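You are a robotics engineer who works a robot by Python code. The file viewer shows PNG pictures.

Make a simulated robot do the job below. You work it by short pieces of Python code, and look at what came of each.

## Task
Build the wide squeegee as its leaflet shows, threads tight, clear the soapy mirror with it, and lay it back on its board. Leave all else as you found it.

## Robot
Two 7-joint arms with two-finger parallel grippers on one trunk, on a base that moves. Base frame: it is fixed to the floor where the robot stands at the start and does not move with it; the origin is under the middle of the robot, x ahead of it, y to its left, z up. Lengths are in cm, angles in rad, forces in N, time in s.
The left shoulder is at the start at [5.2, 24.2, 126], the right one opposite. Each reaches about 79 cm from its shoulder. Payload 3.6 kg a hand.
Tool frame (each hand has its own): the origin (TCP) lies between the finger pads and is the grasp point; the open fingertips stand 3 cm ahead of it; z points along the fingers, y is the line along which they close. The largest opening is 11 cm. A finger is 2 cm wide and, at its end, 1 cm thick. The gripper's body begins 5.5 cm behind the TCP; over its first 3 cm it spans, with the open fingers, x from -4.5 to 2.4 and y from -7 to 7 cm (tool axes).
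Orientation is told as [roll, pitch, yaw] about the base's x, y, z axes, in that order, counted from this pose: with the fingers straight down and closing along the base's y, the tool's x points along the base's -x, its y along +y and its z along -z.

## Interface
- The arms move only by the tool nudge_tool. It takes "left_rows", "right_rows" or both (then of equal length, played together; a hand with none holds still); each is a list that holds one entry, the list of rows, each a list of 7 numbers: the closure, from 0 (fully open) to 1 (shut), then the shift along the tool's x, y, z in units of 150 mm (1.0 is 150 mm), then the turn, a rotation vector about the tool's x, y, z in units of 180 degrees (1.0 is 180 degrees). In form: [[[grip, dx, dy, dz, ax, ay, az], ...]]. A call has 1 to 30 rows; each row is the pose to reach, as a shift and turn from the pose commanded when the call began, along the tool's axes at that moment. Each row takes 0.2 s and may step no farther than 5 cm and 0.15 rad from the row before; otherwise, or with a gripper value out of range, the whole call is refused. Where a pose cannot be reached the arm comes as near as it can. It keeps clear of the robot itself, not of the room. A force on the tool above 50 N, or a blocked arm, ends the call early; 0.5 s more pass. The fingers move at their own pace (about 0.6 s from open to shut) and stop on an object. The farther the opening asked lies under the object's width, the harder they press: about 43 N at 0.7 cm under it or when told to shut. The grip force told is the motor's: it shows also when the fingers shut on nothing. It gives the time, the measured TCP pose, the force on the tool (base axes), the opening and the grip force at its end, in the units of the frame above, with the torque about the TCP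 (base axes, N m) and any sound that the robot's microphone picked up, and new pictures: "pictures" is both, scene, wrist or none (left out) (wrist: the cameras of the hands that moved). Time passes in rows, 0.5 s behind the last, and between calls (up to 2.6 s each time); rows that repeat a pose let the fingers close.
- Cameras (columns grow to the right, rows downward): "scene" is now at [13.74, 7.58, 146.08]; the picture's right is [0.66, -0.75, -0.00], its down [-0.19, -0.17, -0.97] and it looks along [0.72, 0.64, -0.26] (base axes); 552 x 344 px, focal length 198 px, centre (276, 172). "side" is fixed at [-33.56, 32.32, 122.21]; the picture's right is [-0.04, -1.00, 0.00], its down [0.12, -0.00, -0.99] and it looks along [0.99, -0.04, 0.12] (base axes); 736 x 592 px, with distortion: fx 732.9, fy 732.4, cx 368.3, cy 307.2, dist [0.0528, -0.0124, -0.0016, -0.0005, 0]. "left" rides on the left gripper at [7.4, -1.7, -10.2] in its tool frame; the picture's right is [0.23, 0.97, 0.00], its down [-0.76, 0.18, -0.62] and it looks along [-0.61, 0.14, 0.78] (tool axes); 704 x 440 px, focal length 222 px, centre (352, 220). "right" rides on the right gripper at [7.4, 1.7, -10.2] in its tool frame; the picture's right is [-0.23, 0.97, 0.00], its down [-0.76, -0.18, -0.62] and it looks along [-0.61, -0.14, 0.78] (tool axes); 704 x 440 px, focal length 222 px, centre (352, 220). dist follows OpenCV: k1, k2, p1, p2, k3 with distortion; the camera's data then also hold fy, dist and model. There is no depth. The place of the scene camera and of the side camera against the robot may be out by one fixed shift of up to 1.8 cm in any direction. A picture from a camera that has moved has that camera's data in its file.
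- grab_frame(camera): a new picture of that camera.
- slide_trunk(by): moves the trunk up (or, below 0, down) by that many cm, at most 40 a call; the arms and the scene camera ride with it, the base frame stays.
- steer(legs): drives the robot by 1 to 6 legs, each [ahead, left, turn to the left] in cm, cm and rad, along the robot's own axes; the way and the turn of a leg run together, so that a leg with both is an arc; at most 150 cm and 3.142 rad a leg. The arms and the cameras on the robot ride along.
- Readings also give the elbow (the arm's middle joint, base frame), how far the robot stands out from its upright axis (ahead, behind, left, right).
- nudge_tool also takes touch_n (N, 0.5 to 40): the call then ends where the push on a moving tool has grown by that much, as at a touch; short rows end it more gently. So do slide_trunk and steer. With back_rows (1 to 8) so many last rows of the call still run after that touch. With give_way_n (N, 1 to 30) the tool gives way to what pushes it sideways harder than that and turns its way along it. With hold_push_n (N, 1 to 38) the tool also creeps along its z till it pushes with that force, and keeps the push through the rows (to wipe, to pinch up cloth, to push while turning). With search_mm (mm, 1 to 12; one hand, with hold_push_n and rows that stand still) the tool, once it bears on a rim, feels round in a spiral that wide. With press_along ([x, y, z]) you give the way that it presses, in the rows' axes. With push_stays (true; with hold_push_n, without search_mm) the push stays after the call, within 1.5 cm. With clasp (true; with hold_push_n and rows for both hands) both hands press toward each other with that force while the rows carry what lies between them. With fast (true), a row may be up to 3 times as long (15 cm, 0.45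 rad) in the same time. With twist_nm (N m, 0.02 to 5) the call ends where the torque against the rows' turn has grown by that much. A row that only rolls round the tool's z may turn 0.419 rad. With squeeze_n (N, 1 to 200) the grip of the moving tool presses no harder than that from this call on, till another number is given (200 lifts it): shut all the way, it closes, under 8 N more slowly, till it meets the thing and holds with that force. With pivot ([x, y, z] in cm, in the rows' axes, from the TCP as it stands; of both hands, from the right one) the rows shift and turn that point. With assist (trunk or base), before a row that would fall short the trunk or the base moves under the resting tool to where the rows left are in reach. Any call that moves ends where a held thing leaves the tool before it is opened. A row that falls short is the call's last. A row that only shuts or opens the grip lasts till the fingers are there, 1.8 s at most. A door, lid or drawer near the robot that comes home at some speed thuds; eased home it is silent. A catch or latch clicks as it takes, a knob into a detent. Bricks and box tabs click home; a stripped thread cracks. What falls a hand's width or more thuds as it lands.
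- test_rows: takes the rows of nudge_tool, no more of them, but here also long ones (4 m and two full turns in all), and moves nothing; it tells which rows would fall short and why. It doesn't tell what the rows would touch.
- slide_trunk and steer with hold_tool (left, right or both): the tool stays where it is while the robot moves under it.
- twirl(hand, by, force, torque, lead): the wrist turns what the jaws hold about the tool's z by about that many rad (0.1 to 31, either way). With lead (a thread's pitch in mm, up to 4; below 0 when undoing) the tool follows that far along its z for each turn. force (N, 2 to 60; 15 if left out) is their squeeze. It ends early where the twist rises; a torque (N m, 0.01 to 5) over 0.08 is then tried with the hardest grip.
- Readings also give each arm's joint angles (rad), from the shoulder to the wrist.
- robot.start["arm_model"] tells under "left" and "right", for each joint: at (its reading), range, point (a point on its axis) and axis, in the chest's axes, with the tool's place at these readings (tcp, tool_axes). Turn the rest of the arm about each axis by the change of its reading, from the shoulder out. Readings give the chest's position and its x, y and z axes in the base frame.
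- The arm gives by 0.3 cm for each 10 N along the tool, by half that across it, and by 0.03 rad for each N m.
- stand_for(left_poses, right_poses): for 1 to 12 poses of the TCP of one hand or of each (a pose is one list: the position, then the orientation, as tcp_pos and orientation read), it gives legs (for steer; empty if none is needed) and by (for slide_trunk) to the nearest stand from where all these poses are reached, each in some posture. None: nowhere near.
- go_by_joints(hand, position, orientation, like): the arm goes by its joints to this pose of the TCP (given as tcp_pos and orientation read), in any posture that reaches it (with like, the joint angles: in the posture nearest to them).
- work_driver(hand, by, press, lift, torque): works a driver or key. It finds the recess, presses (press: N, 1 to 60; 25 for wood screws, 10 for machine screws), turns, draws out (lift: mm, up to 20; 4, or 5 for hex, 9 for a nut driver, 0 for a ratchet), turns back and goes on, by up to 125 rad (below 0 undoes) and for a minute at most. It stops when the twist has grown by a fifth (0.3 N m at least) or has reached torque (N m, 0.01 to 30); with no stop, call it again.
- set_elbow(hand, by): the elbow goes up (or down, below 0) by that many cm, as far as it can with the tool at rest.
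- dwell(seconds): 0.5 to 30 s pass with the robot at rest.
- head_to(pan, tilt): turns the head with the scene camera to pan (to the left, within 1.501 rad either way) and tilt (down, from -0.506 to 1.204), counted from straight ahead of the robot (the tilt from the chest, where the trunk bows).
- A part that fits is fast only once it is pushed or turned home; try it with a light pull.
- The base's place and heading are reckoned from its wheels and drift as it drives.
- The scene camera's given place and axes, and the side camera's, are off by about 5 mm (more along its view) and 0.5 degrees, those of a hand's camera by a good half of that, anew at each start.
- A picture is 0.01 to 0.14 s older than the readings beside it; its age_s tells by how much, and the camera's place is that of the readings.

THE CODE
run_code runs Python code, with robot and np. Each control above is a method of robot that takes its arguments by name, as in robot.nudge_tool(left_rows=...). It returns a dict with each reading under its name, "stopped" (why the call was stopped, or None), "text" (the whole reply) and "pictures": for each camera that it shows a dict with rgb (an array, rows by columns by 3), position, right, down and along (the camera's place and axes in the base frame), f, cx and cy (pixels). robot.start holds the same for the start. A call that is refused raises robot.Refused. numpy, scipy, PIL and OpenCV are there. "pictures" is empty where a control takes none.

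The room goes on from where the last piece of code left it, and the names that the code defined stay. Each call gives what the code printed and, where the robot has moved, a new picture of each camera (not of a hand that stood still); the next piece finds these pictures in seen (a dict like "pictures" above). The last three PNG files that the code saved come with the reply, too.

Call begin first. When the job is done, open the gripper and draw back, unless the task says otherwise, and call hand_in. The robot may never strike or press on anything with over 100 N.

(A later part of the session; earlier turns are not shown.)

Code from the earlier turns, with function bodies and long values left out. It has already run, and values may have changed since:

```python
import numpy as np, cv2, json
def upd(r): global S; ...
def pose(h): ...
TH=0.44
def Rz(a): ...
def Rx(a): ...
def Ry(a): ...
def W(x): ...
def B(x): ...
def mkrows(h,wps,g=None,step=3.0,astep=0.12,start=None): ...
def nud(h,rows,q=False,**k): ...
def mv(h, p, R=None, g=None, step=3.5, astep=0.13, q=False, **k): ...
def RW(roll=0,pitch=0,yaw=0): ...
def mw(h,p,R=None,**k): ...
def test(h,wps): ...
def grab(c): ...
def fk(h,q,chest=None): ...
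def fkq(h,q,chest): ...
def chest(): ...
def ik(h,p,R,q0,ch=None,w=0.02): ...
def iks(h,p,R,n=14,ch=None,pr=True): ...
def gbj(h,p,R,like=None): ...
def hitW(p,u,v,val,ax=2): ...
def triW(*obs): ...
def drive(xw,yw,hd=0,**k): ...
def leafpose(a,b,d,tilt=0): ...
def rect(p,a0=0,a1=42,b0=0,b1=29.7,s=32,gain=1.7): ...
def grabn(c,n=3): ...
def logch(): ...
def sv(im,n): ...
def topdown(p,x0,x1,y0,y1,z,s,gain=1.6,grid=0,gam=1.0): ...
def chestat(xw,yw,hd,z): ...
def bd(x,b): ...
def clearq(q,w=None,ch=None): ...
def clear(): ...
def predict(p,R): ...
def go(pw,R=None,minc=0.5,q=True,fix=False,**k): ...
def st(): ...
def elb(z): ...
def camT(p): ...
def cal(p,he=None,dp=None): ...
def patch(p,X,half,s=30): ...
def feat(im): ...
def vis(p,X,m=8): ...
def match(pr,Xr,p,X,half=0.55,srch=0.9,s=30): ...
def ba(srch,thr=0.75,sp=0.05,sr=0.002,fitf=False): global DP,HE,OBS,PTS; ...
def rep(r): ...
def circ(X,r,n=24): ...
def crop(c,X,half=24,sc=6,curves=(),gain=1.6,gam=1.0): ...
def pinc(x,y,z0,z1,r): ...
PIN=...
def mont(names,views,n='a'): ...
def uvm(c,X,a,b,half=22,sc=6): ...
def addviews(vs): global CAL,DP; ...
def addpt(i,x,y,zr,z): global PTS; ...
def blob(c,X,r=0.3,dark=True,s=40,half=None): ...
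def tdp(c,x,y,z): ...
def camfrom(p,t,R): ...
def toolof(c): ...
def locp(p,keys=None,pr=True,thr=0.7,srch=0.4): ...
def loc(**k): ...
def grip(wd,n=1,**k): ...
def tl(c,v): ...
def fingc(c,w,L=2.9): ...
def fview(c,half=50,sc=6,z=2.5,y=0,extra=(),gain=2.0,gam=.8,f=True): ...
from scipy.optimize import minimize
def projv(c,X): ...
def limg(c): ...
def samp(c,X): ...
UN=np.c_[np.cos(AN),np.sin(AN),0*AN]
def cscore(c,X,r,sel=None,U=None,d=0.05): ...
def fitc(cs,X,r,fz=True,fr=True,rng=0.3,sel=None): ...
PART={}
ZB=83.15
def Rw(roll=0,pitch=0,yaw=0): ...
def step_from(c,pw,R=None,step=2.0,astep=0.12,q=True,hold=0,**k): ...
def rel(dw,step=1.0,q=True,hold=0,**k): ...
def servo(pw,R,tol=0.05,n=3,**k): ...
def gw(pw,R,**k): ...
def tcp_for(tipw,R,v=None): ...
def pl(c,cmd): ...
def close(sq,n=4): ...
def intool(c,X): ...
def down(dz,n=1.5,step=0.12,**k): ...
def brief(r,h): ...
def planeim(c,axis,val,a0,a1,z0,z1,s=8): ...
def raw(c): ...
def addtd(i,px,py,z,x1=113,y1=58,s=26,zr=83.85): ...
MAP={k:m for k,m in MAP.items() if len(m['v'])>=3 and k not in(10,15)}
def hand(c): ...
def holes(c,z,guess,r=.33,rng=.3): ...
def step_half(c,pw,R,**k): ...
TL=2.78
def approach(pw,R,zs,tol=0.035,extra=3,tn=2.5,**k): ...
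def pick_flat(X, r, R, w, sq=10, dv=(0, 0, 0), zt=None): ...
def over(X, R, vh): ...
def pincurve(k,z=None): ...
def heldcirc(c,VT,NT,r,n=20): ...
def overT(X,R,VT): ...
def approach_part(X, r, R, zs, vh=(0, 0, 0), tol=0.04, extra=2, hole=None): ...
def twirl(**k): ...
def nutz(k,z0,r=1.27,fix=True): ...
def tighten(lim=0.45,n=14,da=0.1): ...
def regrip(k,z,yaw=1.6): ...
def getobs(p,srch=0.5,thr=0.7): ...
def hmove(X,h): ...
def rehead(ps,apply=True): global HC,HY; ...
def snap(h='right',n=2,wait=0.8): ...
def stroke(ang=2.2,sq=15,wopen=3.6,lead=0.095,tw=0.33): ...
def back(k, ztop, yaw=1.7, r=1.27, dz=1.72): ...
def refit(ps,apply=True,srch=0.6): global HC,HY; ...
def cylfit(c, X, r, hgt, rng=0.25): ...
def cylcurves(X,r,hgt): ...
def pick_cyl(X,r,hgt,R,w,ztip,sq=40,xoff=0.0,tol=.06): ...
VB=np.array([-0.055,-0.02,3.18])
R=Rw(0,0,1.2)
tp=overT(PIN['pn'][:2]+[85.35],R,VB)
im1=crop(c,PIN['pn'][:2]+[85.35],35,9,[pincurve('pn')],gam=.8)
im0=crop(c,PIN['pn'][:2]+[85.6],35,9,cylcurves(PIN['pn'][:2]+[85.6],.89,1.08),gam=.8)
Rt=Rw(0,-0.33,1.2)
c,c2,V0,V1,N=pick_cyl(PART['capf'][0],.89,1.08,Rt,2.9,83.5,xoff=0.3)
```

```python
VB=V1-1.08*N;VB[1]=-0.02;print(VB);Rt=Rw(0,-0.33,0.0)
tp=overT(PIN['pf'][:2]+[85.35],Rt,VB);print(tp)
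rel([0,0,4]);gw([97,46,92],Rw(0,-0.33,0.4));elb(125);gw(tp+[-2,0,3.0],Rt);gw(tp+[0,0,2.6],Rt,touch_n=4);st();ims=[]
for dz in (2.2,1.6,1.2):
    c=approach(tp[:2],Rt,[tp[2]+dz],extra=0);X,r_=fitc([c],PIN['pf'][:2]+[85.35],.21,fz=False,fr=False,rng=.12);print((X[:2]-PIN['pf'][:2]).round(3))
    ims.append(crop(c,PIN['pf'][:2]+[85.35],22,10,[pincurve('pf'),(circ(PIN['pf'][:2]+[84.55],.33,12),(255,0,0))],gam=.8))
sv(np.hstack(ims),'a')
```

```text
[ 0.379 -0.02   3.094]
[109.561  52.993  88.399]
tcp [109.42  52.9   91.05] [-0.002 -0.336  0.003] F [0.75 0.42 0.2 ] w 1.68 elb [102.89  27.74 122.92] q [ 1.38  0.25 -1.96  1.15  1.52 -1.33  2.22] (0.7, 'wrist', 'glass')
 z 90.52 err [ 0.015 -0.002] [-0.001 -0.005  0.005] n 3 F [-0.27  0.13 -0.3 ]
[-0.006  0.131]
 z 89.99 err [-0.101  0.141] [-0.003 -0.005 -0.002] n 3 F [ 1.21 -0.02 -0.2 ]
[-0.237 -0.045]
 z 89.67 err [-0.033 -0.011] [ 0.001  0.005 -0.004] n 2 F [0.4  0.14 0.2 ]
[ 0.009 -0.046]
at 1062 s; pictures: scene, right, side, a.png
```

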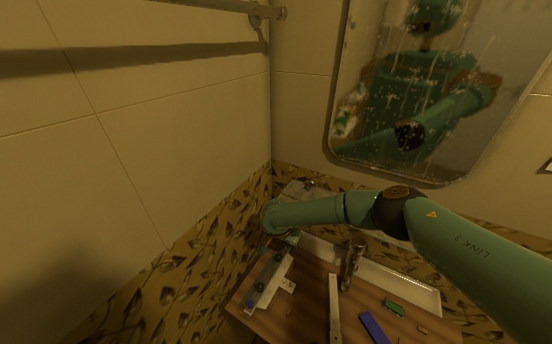

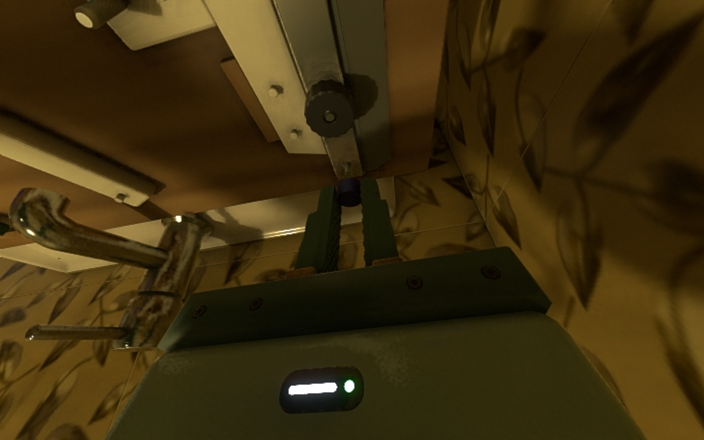

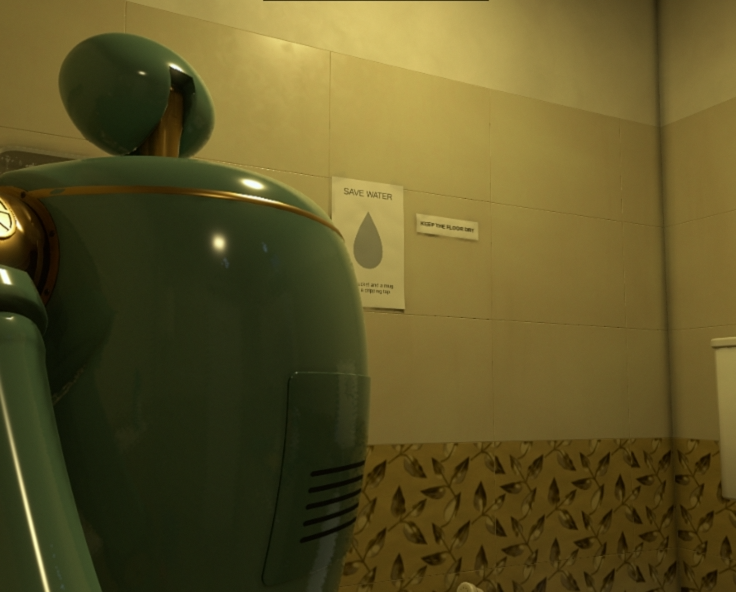

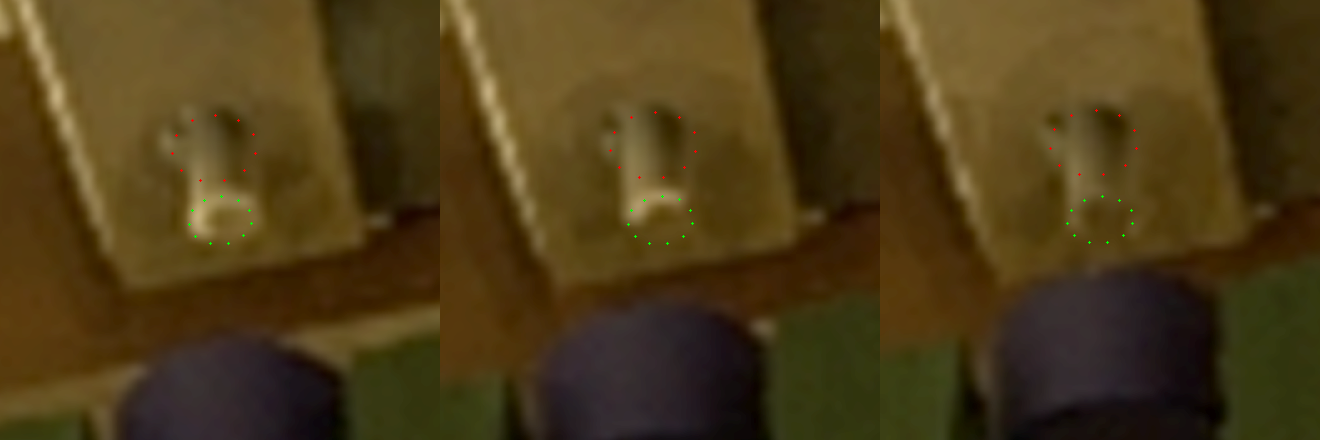

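```python
tp2=tp+[-.04,0,0]
c=approach(tp2[:2],Rt,[tp[2]+.6,tp[2]+.25],tol=.05,extra=2)
r=step_half(c,tp2-[0,0,.75],Rt,step=.08,touch_n=4,q=False);c=loc();print(c['F'])
im1=fview(c,35,9,f=False,extra=cylcurves(tl(c,V1),.89,1.08),gam=.65)
if c['tw'][2]<tp[2]-.4:
    r=nud('right',[[1,0,0,0,0,0,0]]*8,hold_push_n=8,press_along=[float(v) for v in -N]);c=loc();print(c['F'],c['w'])
sv(np.hstack([im1,fview(c,35,9,f=False,extra=cylcurves(tl(c,V1),.89,1.08),gam=.65)]),'a')
```

```text
z 88.95 err [0.02  0.094] [-0.003 -0.002  0.004] n 3 F [ 0.26  0.32 -0.5 ]
 z 88.64 err [0.074 0.121] [0.005 0.001 0.003] n 4 F [0.66 0.46 0.2 ]
 z 88.7 err [-0.016 -0.035] [0.004 0.001 0.002] n 4 F [-0.32  0.26  0.  ]
right W [109.57  53.    87.7 ] ori [ 0.002 -0.328 -0.003] F [ 0.88  0.47 -0.3 ] M [ 0.01 -0.02 -0.03] w 1.68 elb [101.  28. 121.] []
loc [109.56  53.01  87.69] [ 0.002 -0.327 -0.004] read [109.57  53.01  87.7 ] n 4 / 7 med 0.6
[-0.22 -0.23  0.1 ]
right W [109.55  53.01  87.69] ori [ 0.001 -0.332 -0.005] F [ 0.69 -0.65  7.8 ] M [-0.03 -0.05 -0.01] w 1.68 elb [101.  28. 121.] ['heard: snap']
loc [109.53  53.03  87.7 ] [ 0.003 -0.332 -0.005] read [109.55  53.01  87.69] n 4 / 7 med 0.6
[ 1.36 -0.86  6.8 ] 1.68
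at 1074 s; pictures: scene, right, side, a.png
```

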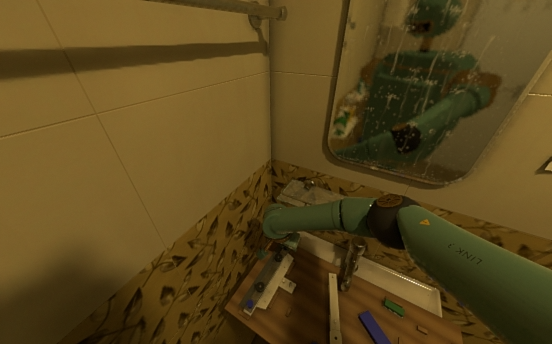

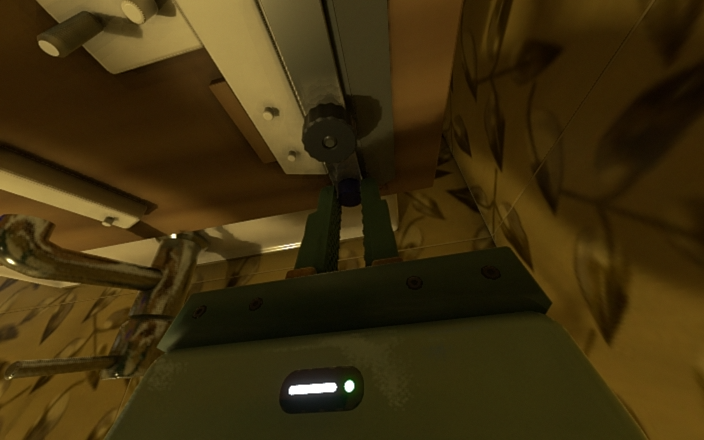

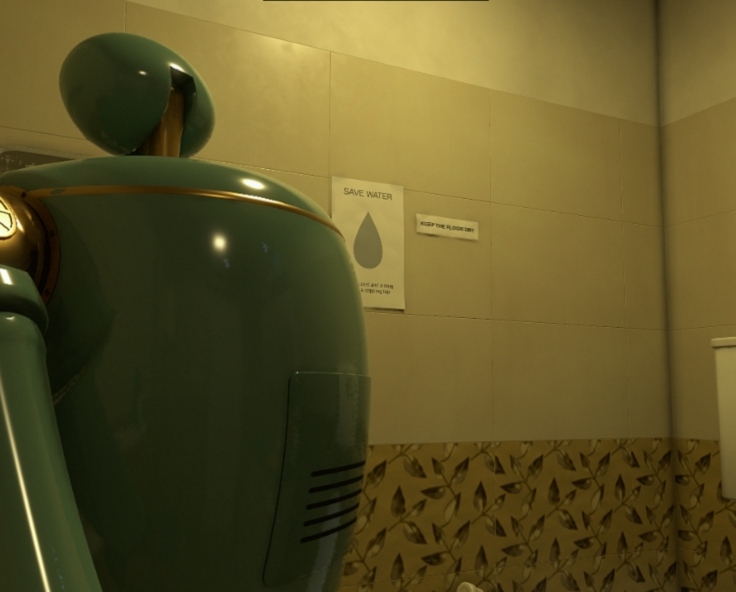

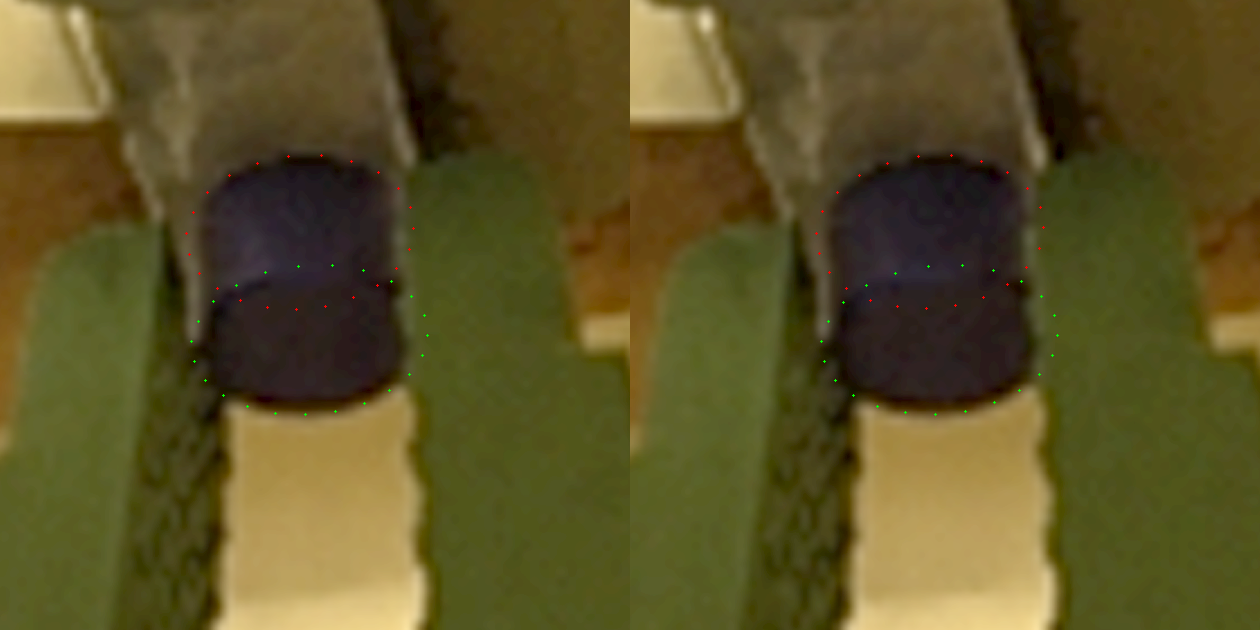

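```python
rel([0,0,.2],step=.1);grip(2.9,4);rel([-1,0,3.2]);c=loc()
im0=crop(c,PIN['pf'][:2]+[85.6],35,9,cylcurves(PIN['pf'][:2]+[85.6],.89,1.08),gam=.8)
gw([98,45,93],Rw(0,-0.2,0.2));upd(robot.slide_trunk(by=2));elb(128);gw([94,30,92],Rw(0,0,0.0));grip(3.6,3)
G1=MAP[23]['X'].copy();G2=MAP[22]['X'].copy();ga=np.arctan2(*(G2-G1)[[1,0]]);print(G1,G2,ga)
gc=(G1+G2)/2-0.3*np.array([np.cos(ga),np.sin(ga),0])
gw([gc[0],gc[1],89],Rw(0,0,ga));st();c=loc()
sv(np.hstack([im0,cv2.resize(topdown(c,87.5,94,18.7,25.2,83.33,97,grid=1,gam=.8),(630,630))]),'a')
```

```text
loc [108.57  52.97  90.66] [ 0.003 -0.33   0.004] read [108.57  53.06  90.64] n 3 / 7 med 0.9
[89.737 22.157 83.422] [92.005 21.587 83.398] -0.24625079311925346
tcp [90.7  21.89 89.02] [-0.002  0.    -0.243] F [-0.62 -0.15  0.2 ] w 3.54 elb [104.77   1.5  123.22] q [ 1.06  1.05 -2.08  2.26  0.99 -1.29  2.86] (5.7, 'elbow', 'glass')
loc [90.79 21.85 89.06] [-0.001  0.001 -0.242] read [90.7  21.85 88.99] n 7 / 8 med 0.4
at 1086 s; pictures: scene, right, left, side, a.png
```

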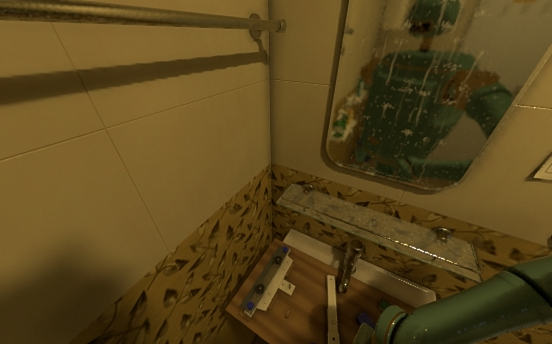

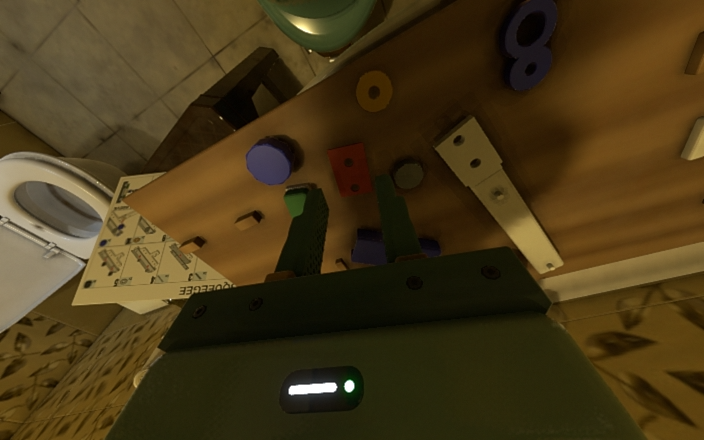

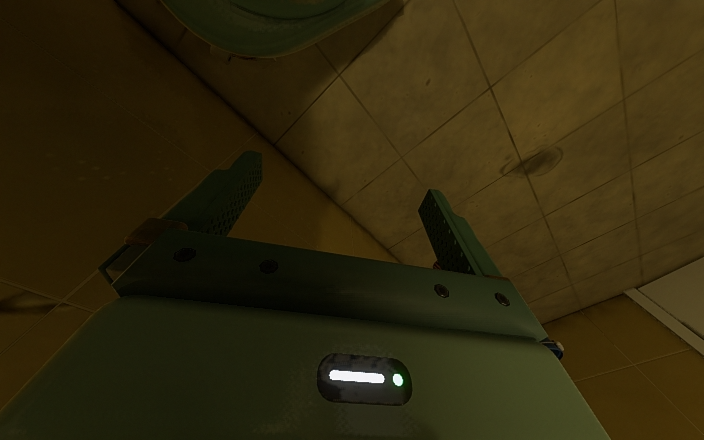

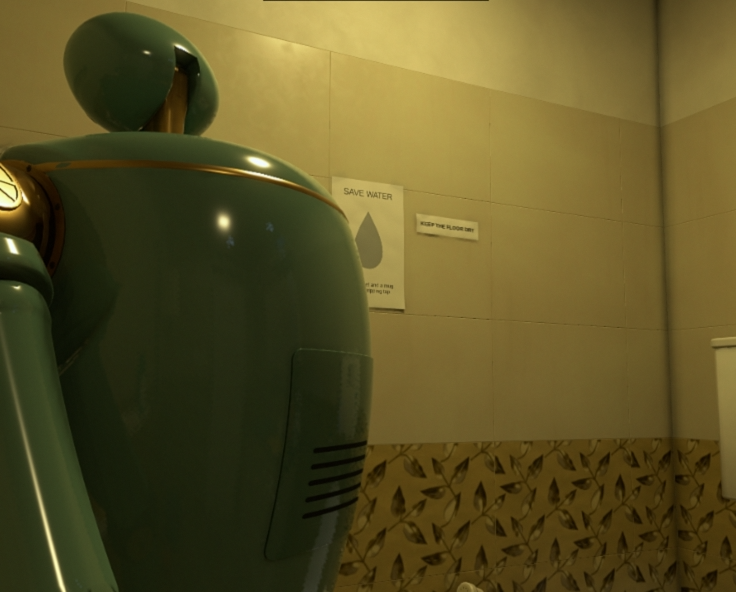

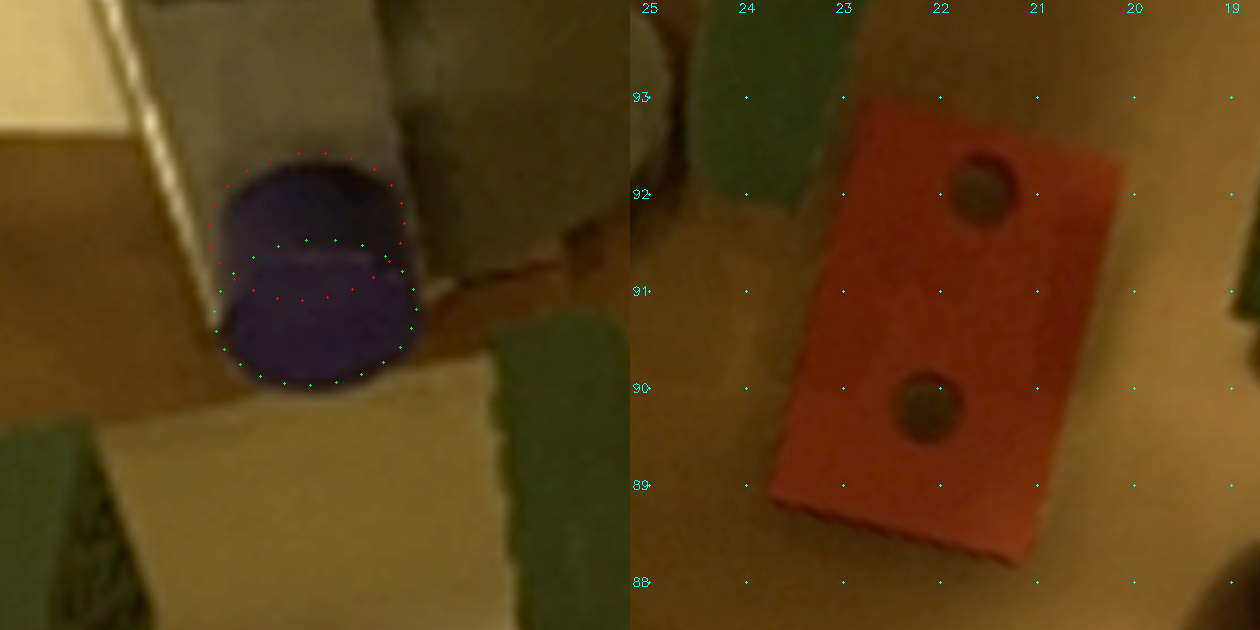

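```python
import inspect
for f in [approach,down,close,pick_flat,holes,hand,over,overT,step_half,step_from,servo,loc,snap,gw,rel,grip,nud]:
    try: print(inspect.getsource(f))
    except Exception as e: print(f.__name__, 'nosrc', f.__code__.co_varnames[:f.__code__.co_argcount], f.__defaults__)
print(ga,gc)
```

```text
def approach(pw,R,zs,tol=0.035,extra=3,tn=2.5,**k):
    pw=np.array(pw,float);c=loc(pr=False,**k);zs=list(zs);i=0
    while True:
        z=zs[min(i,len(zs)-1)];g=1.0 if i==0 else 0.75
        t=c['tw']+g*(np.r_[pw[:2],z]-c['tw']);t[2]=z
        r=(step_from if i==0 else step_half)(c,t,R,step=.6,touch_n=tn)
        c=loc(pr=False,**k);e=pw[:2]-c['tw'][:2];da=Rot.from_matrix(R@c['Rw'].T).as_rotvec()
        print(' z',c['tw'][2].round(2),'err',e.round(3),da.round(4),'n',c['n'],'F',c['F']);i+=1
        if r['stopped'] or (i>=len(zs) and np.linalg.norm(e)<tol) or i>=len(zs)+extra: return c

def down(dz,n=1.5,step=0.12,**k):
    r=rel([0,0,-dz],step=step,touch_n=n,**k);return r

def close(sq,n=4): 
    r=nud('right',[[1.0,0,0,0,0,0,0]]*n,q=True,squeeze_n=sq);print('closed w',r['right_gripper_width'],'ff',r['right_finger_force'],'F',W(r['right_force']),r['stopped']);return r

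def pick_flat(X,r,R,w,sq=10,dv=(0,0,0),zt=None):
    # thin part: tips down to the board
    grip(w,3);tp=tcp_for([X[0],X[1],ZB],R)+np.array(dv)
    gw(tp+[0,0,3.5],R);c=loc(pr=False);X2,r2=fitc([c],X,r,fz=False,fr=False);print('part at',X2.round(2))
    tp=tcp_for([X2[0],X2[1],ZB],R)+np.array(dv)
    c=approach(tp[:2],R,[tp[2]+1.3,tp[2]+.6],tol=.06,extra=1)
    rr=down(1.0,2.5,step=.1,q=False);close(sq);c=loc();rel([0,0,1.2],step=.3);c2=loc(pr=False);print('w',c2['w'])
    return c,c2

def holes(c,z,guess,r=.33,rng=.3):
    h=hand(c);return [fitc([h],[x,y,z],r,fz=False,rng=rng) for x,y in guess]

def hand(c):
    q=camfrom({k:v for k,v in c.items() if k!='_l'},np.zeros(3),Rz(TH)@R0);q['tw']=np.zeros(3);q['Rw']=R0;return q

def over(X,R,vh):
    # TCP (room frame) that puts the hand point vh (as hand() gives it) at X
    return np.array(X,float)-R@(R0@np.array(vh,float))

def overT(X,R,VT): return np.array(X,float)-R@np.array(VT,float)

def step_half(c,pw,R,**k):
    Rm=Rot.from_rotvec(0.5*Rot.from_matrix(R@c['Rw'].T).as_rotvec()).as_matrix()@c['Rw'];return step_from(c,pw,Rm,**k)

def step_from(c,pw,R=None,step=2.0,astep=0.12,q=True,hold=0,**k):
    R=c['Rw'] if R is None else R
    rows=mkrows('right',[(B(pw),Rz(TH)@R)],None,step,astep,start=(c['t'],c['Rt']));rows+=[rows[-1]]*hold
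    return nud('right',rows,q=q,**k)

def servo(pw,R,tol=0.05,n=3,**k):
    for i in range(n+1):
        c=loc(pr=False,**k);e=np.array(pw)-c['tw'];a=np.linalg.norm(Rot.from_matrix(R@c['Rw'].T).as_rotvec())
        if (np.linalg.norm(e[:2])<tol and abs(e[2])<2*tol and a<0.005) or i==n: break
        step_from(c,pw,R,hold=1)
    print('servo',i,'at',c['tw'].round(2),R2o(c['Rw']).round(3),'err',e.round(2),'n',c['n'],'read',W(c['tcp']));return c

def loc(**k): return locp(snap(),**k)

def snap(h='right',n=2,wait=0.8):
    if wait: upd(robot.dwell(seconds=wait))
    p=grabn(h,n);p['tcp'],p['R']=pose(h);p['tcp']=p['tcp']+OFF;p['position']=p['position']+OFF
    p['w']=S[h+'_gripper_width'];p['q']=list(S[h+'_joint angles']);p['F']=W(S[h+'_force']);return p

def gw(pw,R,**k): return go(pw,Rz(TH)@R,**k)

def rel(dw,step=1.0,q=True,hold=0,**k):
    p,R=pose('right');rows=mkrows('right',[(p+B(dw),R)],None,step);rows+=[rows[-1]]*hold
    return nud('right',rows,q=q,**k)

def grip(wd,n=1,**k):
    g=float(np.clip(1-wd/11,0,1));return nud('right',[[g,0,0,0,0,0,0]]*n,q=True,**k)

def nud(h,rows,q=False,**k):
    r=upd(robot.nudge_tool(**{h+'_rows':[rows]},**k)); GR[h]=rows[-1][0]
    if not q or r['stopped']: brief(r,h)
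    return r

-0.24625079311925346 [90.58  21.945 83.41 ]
at 1086 s; pictures: none, as the robot has not moved
```

```python
c=loc()
print(c['tw'],c['n'])
sv(c['rgb'],'a.png')
sv(topdown(c,85,97,17,28,83.33,60,grid=1),'b.png')
print([ (k,np.round(MAP[k],2)) for k in MAP])
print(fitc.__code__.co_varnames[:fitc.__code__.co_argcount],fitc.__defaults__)
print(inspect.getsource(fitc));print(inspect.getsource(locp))
```

```text
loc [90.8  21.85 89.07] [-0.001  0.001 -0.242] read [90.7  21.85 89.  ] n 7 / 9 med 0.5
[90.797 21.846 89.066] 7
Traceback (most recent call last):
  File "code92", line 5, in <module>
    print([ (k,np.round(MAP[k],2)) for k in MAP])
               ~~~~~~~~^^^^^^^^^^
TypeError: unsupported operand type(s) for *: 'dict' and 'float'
at 1087 s; pictures: scene, side, a.png.png, b.png.png
```

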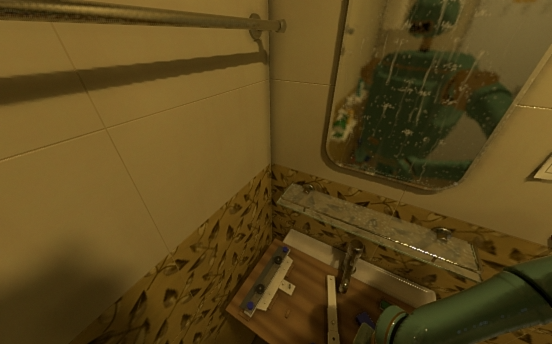

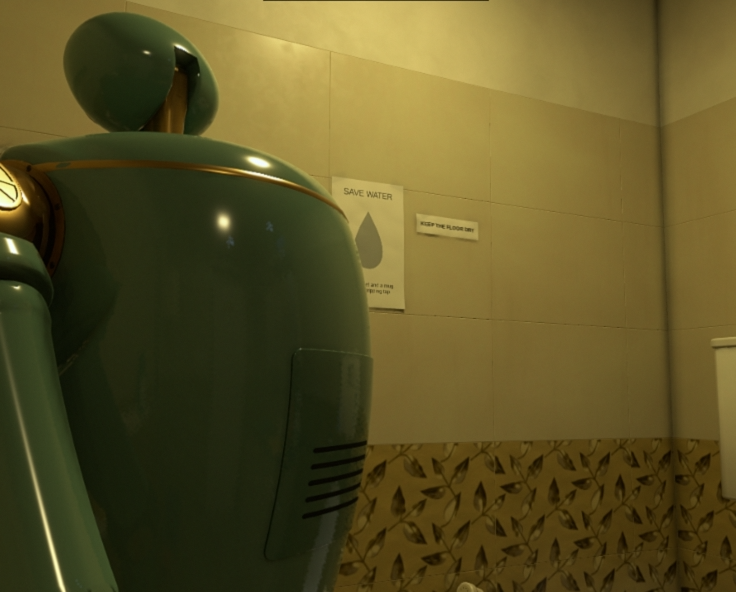

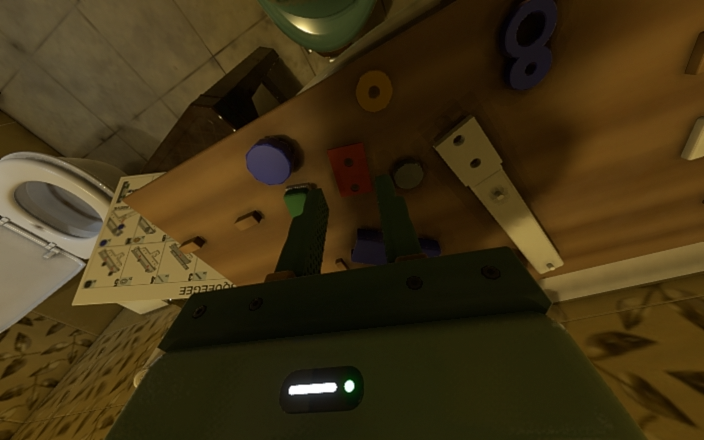

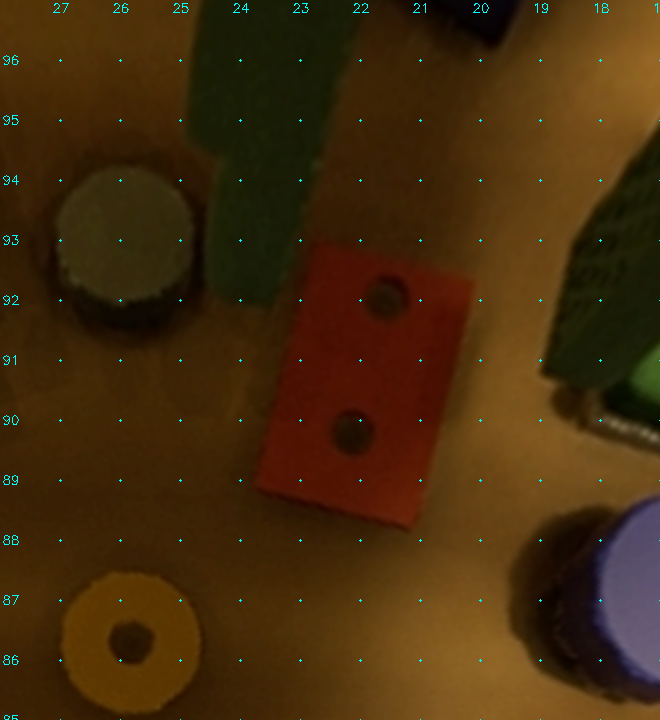

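```python
R=Rw(0,0,ga)
tp=tcp_for([gc[0],gc[1],ZB],R);print(tp)
c=approach(tp[:2],R,[tp[2]+1.5,tp[2]+.6],tol=.06,extra=1)
rr=down(1.0,2.5,step=.1,q=False);close(10);c=loc();rel([0,0,1.2],step=.3)
for k in (22,23,26,27,28): 
    if k in MAP: print(k,MAP.pop(k))
c2=loc();print('w',c2['w'])
sv(c2['rgb'],'a')
sv(topdown(hand(c2),-4,4,-4,4,-2.6,80,grid=1),'b')
```

```text
[4.679, 4.388, 3.303],
        ...,
        [3.731, 3.417, 2.333],
        [3.778, 3.469, 2.42 ],
        [3.808, 3.502, 2.504]],

       [[4.665, 4.385, 3.287],
        [4.672, 4.392, 3.309],
        [4.682, 4.396, 3.309],
        ...,
        [3.825, 3.523, 2.372],
        [3.812, 3.516, 2.417],
        [3.821, 3.523, 2.5  ]],

       [[4.669, 4.389, 3.315],
        [4.677, 4.399, 3.326],
        [4.682, 4.403, 3.32 ],
        ...,
        [3.915, 3.625, 2.527],
        [3.838, 3.543, 2.439],
        [3.827, 3.527, 2.474]]], shape=(440, 704, 3), dtype=float32)}, array([390.003,  97.287])), ({'position': array([ 68.539,  58.243, 103.708]), 'right': array([-0.486,  0.874, -0.006]), 'down': array([0.681, 0.383, 0.624]), 'along': array([ 0.548,  0.299, -0.781]), 'f': np.float64(221.50000897698226), 'cx': 351.5, 'cy': 219.5, 'age_s': 0.101, 'rgb': array([[[142, 119,  66],
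        [142, 120,  66],
        [142, 120,  66],
        ...,
        [ 74,  56,  16],
        [ 67,  50,  12],
        [ 60,  44,   8]],

       [[142, 119,  66],
        [142, 119,  66],
        [142, 120,  65],
        ...,
        [ 66,  49,  11],
        [ 56,  40,   4],
        [ 52,  37,   4]],

       [[142, 118,  65],
        [142, 120,  66],
        [142, 120,  66],
        ...,
        [ 56,  38,   4],
        [ 51,  34,   2],
        [ 52,  36,   6]],

       ...,

       [[ 76,  56,  16],
        [ 75,  56,  16],
        [ 75,  55,  16],
        ...,
        [ 53,  34,   0],
        [ 58,  38,   0],
        [ 67,  46,   6]],

       [[ 74,  54,  16],
        [ 74,  54,  14],
        [ 74,  53,  14],
        ...,
        [ 54,  35,   0],
        [ 54,  34,   0],
        [ 59,  39,   2]],

       [[ 70,  51,  12],
        [ 70,  49,  10],
        [ 71,  50,  10],
        ...,
        [ 56,  36,   2],
        [ 54,  34,   0],
        [ 54,  34,   0]]], shape=(440, 704, 3), dtype=uint8), 'tcp': array([75.81, 62.13, 93.21]), 'R': array([[-0.74 , -0.673,  0.006],
       [-0.673,  0.74 , -0.   ],
       [-0.004, -0.004, -1.   ]]), 'w': 10.98, 'q': [1.477, 1.185, -2.115, 2.45, 1.361, -1.428, 2.232], '_l': array([[[5.024, 4.862, 4.331],
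        [5.024, 4.865, 4.33 ],
        [5.024, 4.865, 4.326],
        ...,
        [4.386, 4.135, 3.139],
        [4.295, 4.037, 2.958],
        [4.236, 3.973, 2.852]],

       [[5.024, 4.86 , 4.329],
        [5.024, 4.863, 4.329],
        [5.024, 4.866, 4.324],
        ...,
        [4.317, 4.051, 2.974],
        [4.214, 3.936, 2.746],
        [4.166, 3.888, 2.7  ]],

       [[5.024, 4.857, 4.321],
        [5.024, 4.863, 4.327],
        [5.025, 4.867, 4.328],
        ...,
        [4.203, 3.901, 2.704],
        [4.141, 3.833, 2.62 ],
        [4.135, 3.836, 2.713]],

       ...,

       [[4.446, 4.184, 3.249],
        [4.443, 4.182, 3.246],
        [4.438, 4.168, 3.232],
        ...,
        [4.172, 3.824, 2.336],
        [4.244, 3.904, 2.446],
        [4.315, 3.991, 2.667]],

       [[4.426, 4.154, 3.207],
        [4.425, 4.15 , 3.173],
        [4.425, 4.139, 3.148],
        ...,
        [4.164, 3.808, 2.349],
        [4.18 , 3.817, 2.342],
        [4.217, 3.864, 2.437]],

       [[4.399, 4.12 , 3.117],
        [4.4  , 4.11 , 3.072],
        [4.408, 4.109, 3.053],
        ...,
        [4.173, 3.811, 2.404],
        [4.167, 3.797, 2.333],
        [4.176, 3.809, 2.345]]], shape=(440, 704, 3), dtype=float32)}, array([353.311,  73.674])), ({'position': array([ 72.902,  51.958, 103.454]), 'right': array([-0.208,  0.978, -0.002]), 'down': array([0.772, 0.165, 0.613]), 'along': array([ 0.6  ,  0.126, -0.79 ]), 'f': np.float64(221.50000897698226), 'cx': 351.5, 'cy': 219.5, 'age_s': 0.114, 'rgb': array([[[ 80,  68,  44],
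        [ 80,  69,  44],
        [ 82,  70,  45],
        ...,
        [100,  67,  22],
        [100,  67,  22],
        [100,  68,  22]],

       [[ 78,  68,  43],
        [ 80,  69,  44],
        [ 82,  70,  44],
        ...,
        [100,  68,  22],
        [100,  68,  23],
        [100,  68,  22]],

       [[ 80,  68,  43],
        [ 80,  68,  43],
        [ 80,  68,  44],
        ...,
        [100,  68,  22],
        [100,  68,  22],
        [100,  68,  22]],

       ...,

       [[ 79,  56,   9],
        [ 82,  60,  12],
        [ 86,  63,  14],
        ...,
        [ 85,  61,  12],
        [ 84,  62,  12],
        [ 84,  61,  12]],

       [[ 80,  58,  10],
        [ 88,  64,  16],
        [ 96,  72,  22],
        ...,
        [ 84,  61,  12],
        [ 84,  62,  12],
        [ 84,  62,  13]],

       [[ 87,  64,  16],
        [100,  76,  26],
        [112,  88,  36],
        ...,
        [ 82,  60,  12],
        [ 82,  60,  12],
        [ 82,  61,  11]]], shape=(440, 704, 3), dtype=uint8), 'tcp': array([80.84, 53.5 , 92.67]), 'R': array([[-0.905, -0.425, -0.006],
       [-0.425,  0.905,  0.001],
       [ 0.005,  0.003, -1.   ]]), 'w': 10.98, 'q': [1.401, 1.627, -2.152, 2.508, 1.227, -1.3, 2.131]}, array([463.645,  25.499])), ({'position': array([ 73.727,  45.843, 104.746]), 'right': array([-0.206,  0.979, -0.006]), 'down': array([0.771, 0.166, 0.615]), 'along': array([ 0.603,  0.122, -0.789]), 'f': np.float64(221.50000897698226), 'cx': 351.5, 'cy': 219.5, 'age_s': 0.103, 'rgb': array([[[ 86,  74,  48],
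        [ 86,  74,  48],
        [ 84,  72,  46],
        ...,
        [ 48,  28,   4],
        [ 48,  28,   3],
        [ 49,  29,   4]],

       [[ 84,  73,  46],
        [ 86,  75,  49],
        [ 85,  74,  48],
        ...,
        [ 48,  28,   4],
        [ 48,  28,   4],
        [ 48,  28,   4]],

       [[ 84,  73,  48],
        [ 85,  74,  48],
        [ 84,  74,  46],
        ...,
        [ 48,  28,   4],
        [ 48,  28,   3],
        [ 48,  29,   4]],

       ...,

       [[ 98,  73,  21],
        [ 98,  72,  20],
        [ 99,  74,  20],
        ...,
        [ 58,  38,   1],
        [ 62,  42,   4],
        [ 64,  45,   4]],

       [[ 98,  72,  19],
        [ 99,  73,  20],
        [100,  74,  20],
        ...,
        [ 60,  39,   2],
        [ 58,  38,   0],
        [ 60,  40,   2]],

       [[ 98,  72,  18],
        [ 99,  74,  19],
        [100,  73,  19],
        ...,
        [ 68,  46,   7],
        [ 62,  41,   4],
        [ 58,  40,   2]]], shape=(440, 704, 3), dtype=uint8), 'tcp': array([81.61, 47.31, 94.25]), 'R': array([[-0.906, -0.424, -0.004],
       [-0.424,  0.906, -0.003],
       [ 0.005, -0.001, -1.   ]]), 'w': 10.98, 'q': [0.677, 1.689, -1.714, 2.435, 0.934, -1.018, 2.08]}, array([539.796,  34.272])), ({'position': array([ 81.838,  42.347, 103.542]), 'right': array([-0.936,  0.352, -0.005]), 'down': array([0.274, 0.737, 0.618]), 'along': array([ 0.221,  0.577, -0.786]), 'f': np.float64(221.50000897698226), 'cx': 351.5, 'cy': 219.5, 'age_s': 0.125, 'rgb': array([[[78, 58, 16],
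        [82, 62, 18],
        [80, 60, 18],
        ...,
        [30, 32,  9],
        [30, 32,  8],
        [30, 32,  9]],

       [[72, 52, 12],
        [70, 51, 10],
        [66, 48,  8],
        ...,
        [30, 32,  8],
        [30, 32,  8],
        [30, 31,  8]],

       [[70, 50, 12],
        [64, 46,  8],
        [60, 42,  6],
        ...,
        [32, 33,  9],
        [31, 32,  8],
        [30, 32,  8]],

       ...,

       [[58, 40,  5],
        [58, 39,  5],
        [58, 39,  6],
        ...,
        [92, 69, 25],
        [87, 65, 22],
        [80, 58, 16]],

       [[55, 36,  4],
        [56, 37,  5],
        [55, 36,  5],
        ...,
        [91, 69, 24],
        [90, 68, 24],
        [84, 62, 20]],

       [[52, 35,  4],
        [50, 32,  2],
        [50, 32,  3],
        ...,
        [89, 68, 23],
        [88, 66, 23],
        [84, 62, 20]]], shape=(440, 704, 3), dtype=uint8), 'tcp': array([84.84, 49.9 , 92.83]), 'R': array([[-0.125, -0.992,  0.001],
       [-0.992,  0.125, -0.   ],
       [-0.   , -0.001, -1.   ]]), 'w': 10.98, 'q': [0.623, 1.637, -1.566, 2.307, 1.077, -0.998, 0.946]}, array([515.167, 187.627]))]}
loc [90.59 21.9  87.13] [-0.    -0.001 -0.245] read [90.51 21.93 87.03] n 4 / 4 med 0.4
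w 2.74
at 1098 s; pictures: scene, right, side, a.png, b.png
```

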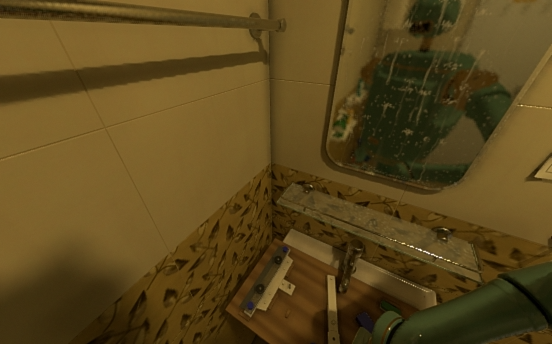

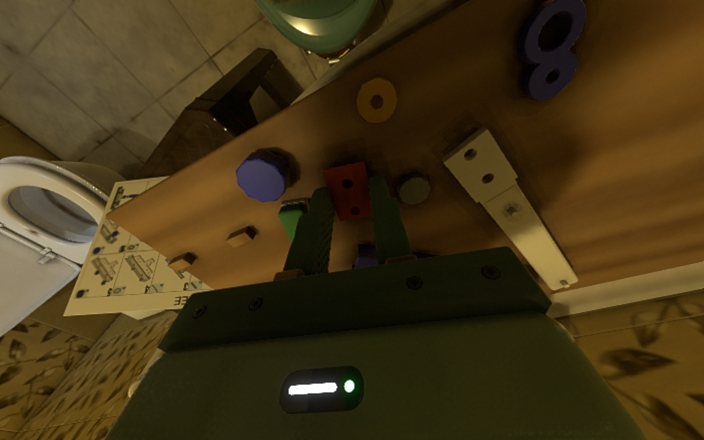

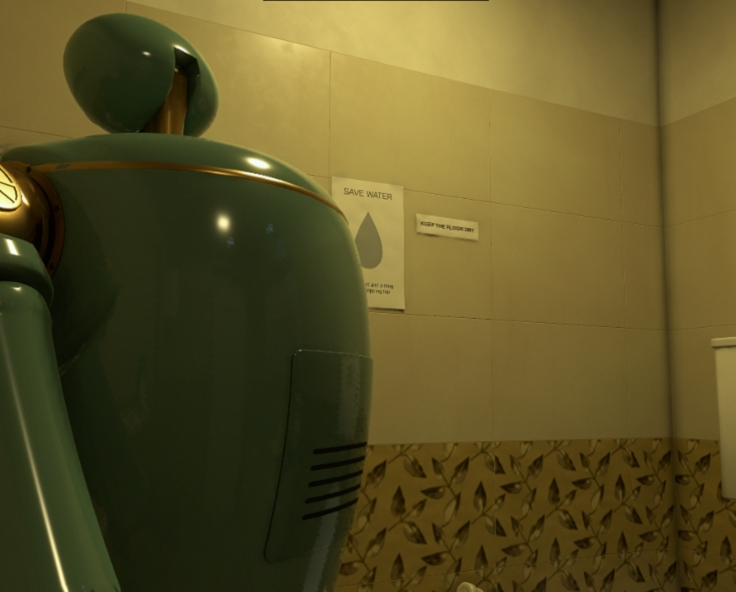

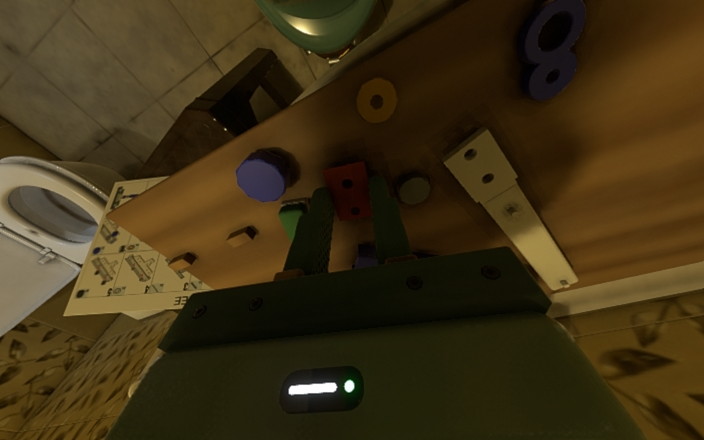

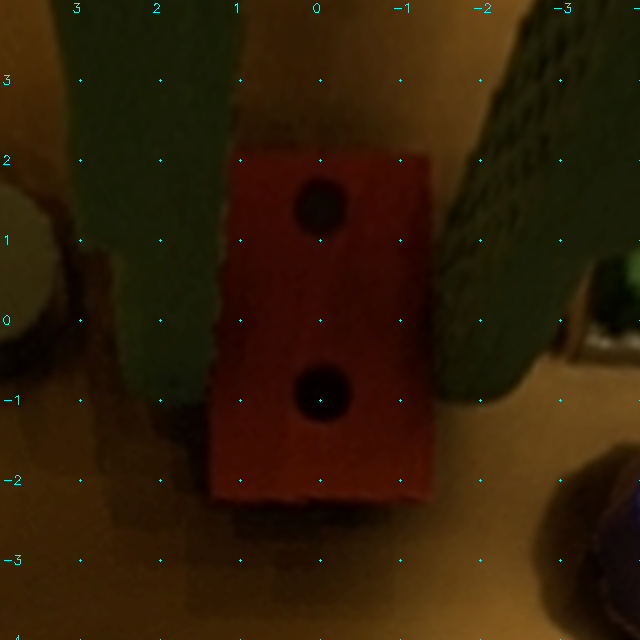

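```python
zg=83.33-c['tw'][2];print('zg',zg,'tw',c['tw'])
H=holes(c2,zg,[(-0.9,-0.03),(1.42,0)]);print(H)
print('spacing',np.linalg.norm(H[0][0]-H[1][0]),'pins',np.linalg.norm(np.array(PIN['sk'][:2])-np.array(PIN['pk'][:2])))
print({k:np.round(v,2) for k,v in PIN.items()})
rel([0,0,4],step=1.5)
Rk=Rw(0,0,1.535)
gw([96,36,93],Rw(0,0,0.7))
gw([99.35,47,91],Rk)
c=loc()
sv(c['rgb'],'a')
st()
```

```text
zg -2.649407974376402 tw [90.622 21.95  85.979]
[(array([-0.9  , -0.045, -2.649]), np.float64(0.34823735882273105)), (array([ 1.45 , -0.018, -2.649]), np.float64(0.3497221446590072))]
spacing 2.3495274343161006 pins 2.260199106273605
{'pn': array([89.05, 53.77, 83.85, 85.35,  0.24]), 'sn': array([94.17, 53.56, 83.85, 86.2 ,  0.25]), 'sf': array([105.13,  53.18,  83.85,  86.2 ,   0.25]), 'pf': array([110.21,  52.97,  83.85,  85.35,   0.24]), 'sk': array([99.33, 46.09, 83.85, 86.26,  0.25]), 'pk': array([99.42, 48.35, 83.85, 85.05,  0.25]), 'g1': array([92.14, 50.78, 83.87, 84.2 ,  0.2 ]), 'g2': array([94.93, 50.69, 83.87, 84.2 ,  0.2 ]), 'g3': array([104.1 ,  50.34,  83.87,  84.2 ,   0.2 ]), 'g4': array([106.9 ,  50.23,  83.87,  84.2 ,   0.2 ])}
loc [99.34 47.31 90.7 ] [-0.002 -0.     1.534] read [99.46 47.23 90.71] n 3 / 3 med 0.3
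tcp [99.46 47.23 90.71] [-0.001  0.     1.533] F [-0.17 -0.59  0.4 ] w 2.74 elb [104.87  22.13 123.22] q [ 1.29  0.42 -1.89  1.48  1.64 -1.31  0.73] (4.8, 'fore', 'glass')
at 1103 s; pictures: scene, right, side, a.png
```

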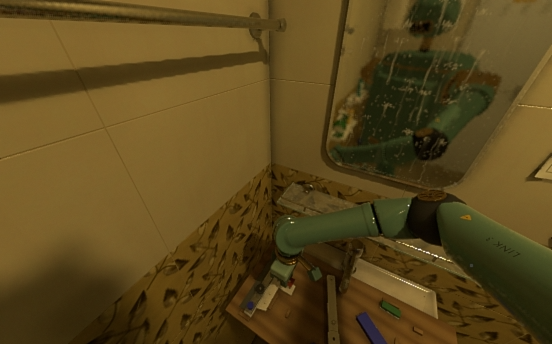

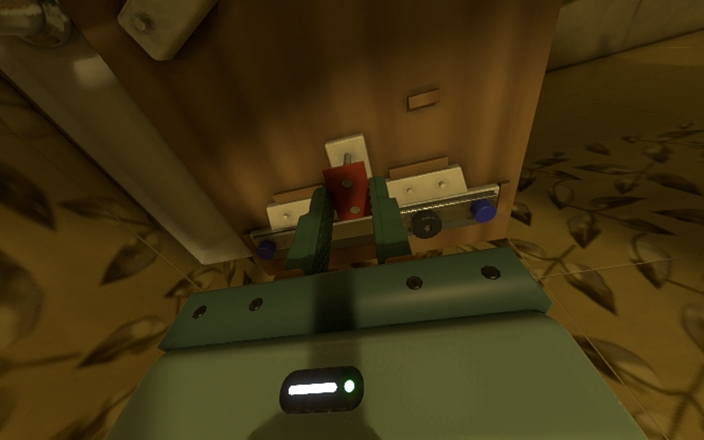

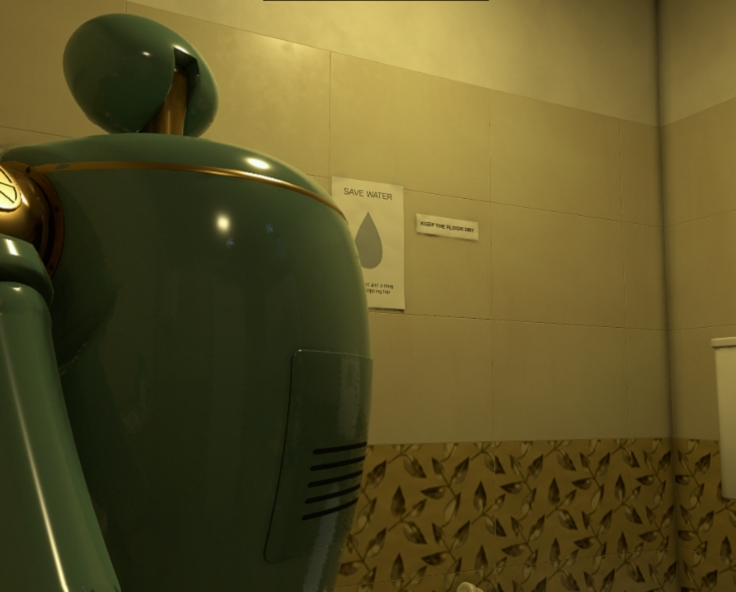

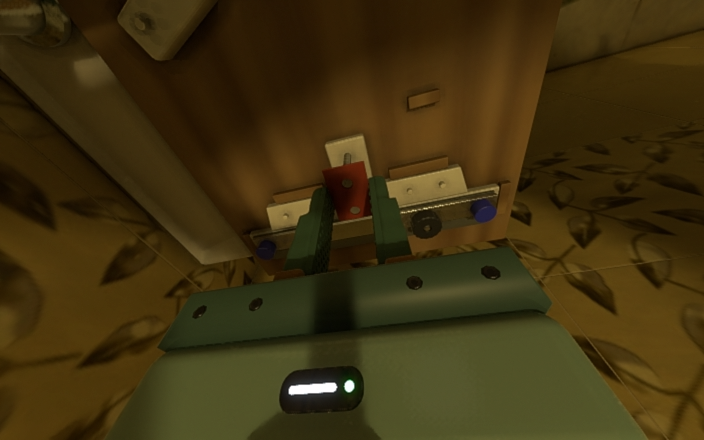

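```python
del f
V=[]
for p in ([99.35,51.3,91],[96.3,49,91],[102.3,49,91]):
    gw(p,Rk);V.append(loc())
ims=[crop(c,[99.4,47.2,84.8],36,5,[pincurve('sk'),pincurve('pk'),(circ(PIN['sk'][:2]+[83.88],.25,12),(255,0,0)),(circ(PIN['pk'][:2]+[83.88],.25,12),(255,0,0))],gain=1.8) for c in V]
sv(np.hstack(ims),'a')
sv(np.hstack([topdown(c,85,113,38,56,83.85,22,grid=2) for c in V]),'b')
```

```text
loc [99.13 51.21 91.09] [-0.002  0.001  1.531] read [99.19 51.23 91.1 ] n 9 / 12 med 0.55
loc [96.36 48.92 90.85] [-0.002  0.001  1.542] read [96.31 48.82 90.85] n 6 / 10 med 0.35
loc [102.44  48.93  90.95] [ 0.002 -0.005  1.53 ] read [102.4   49.    90.91] n 9 / 11 med 0.5
at 1108 s; pictures: scene, right, side, a.png, b.png
```

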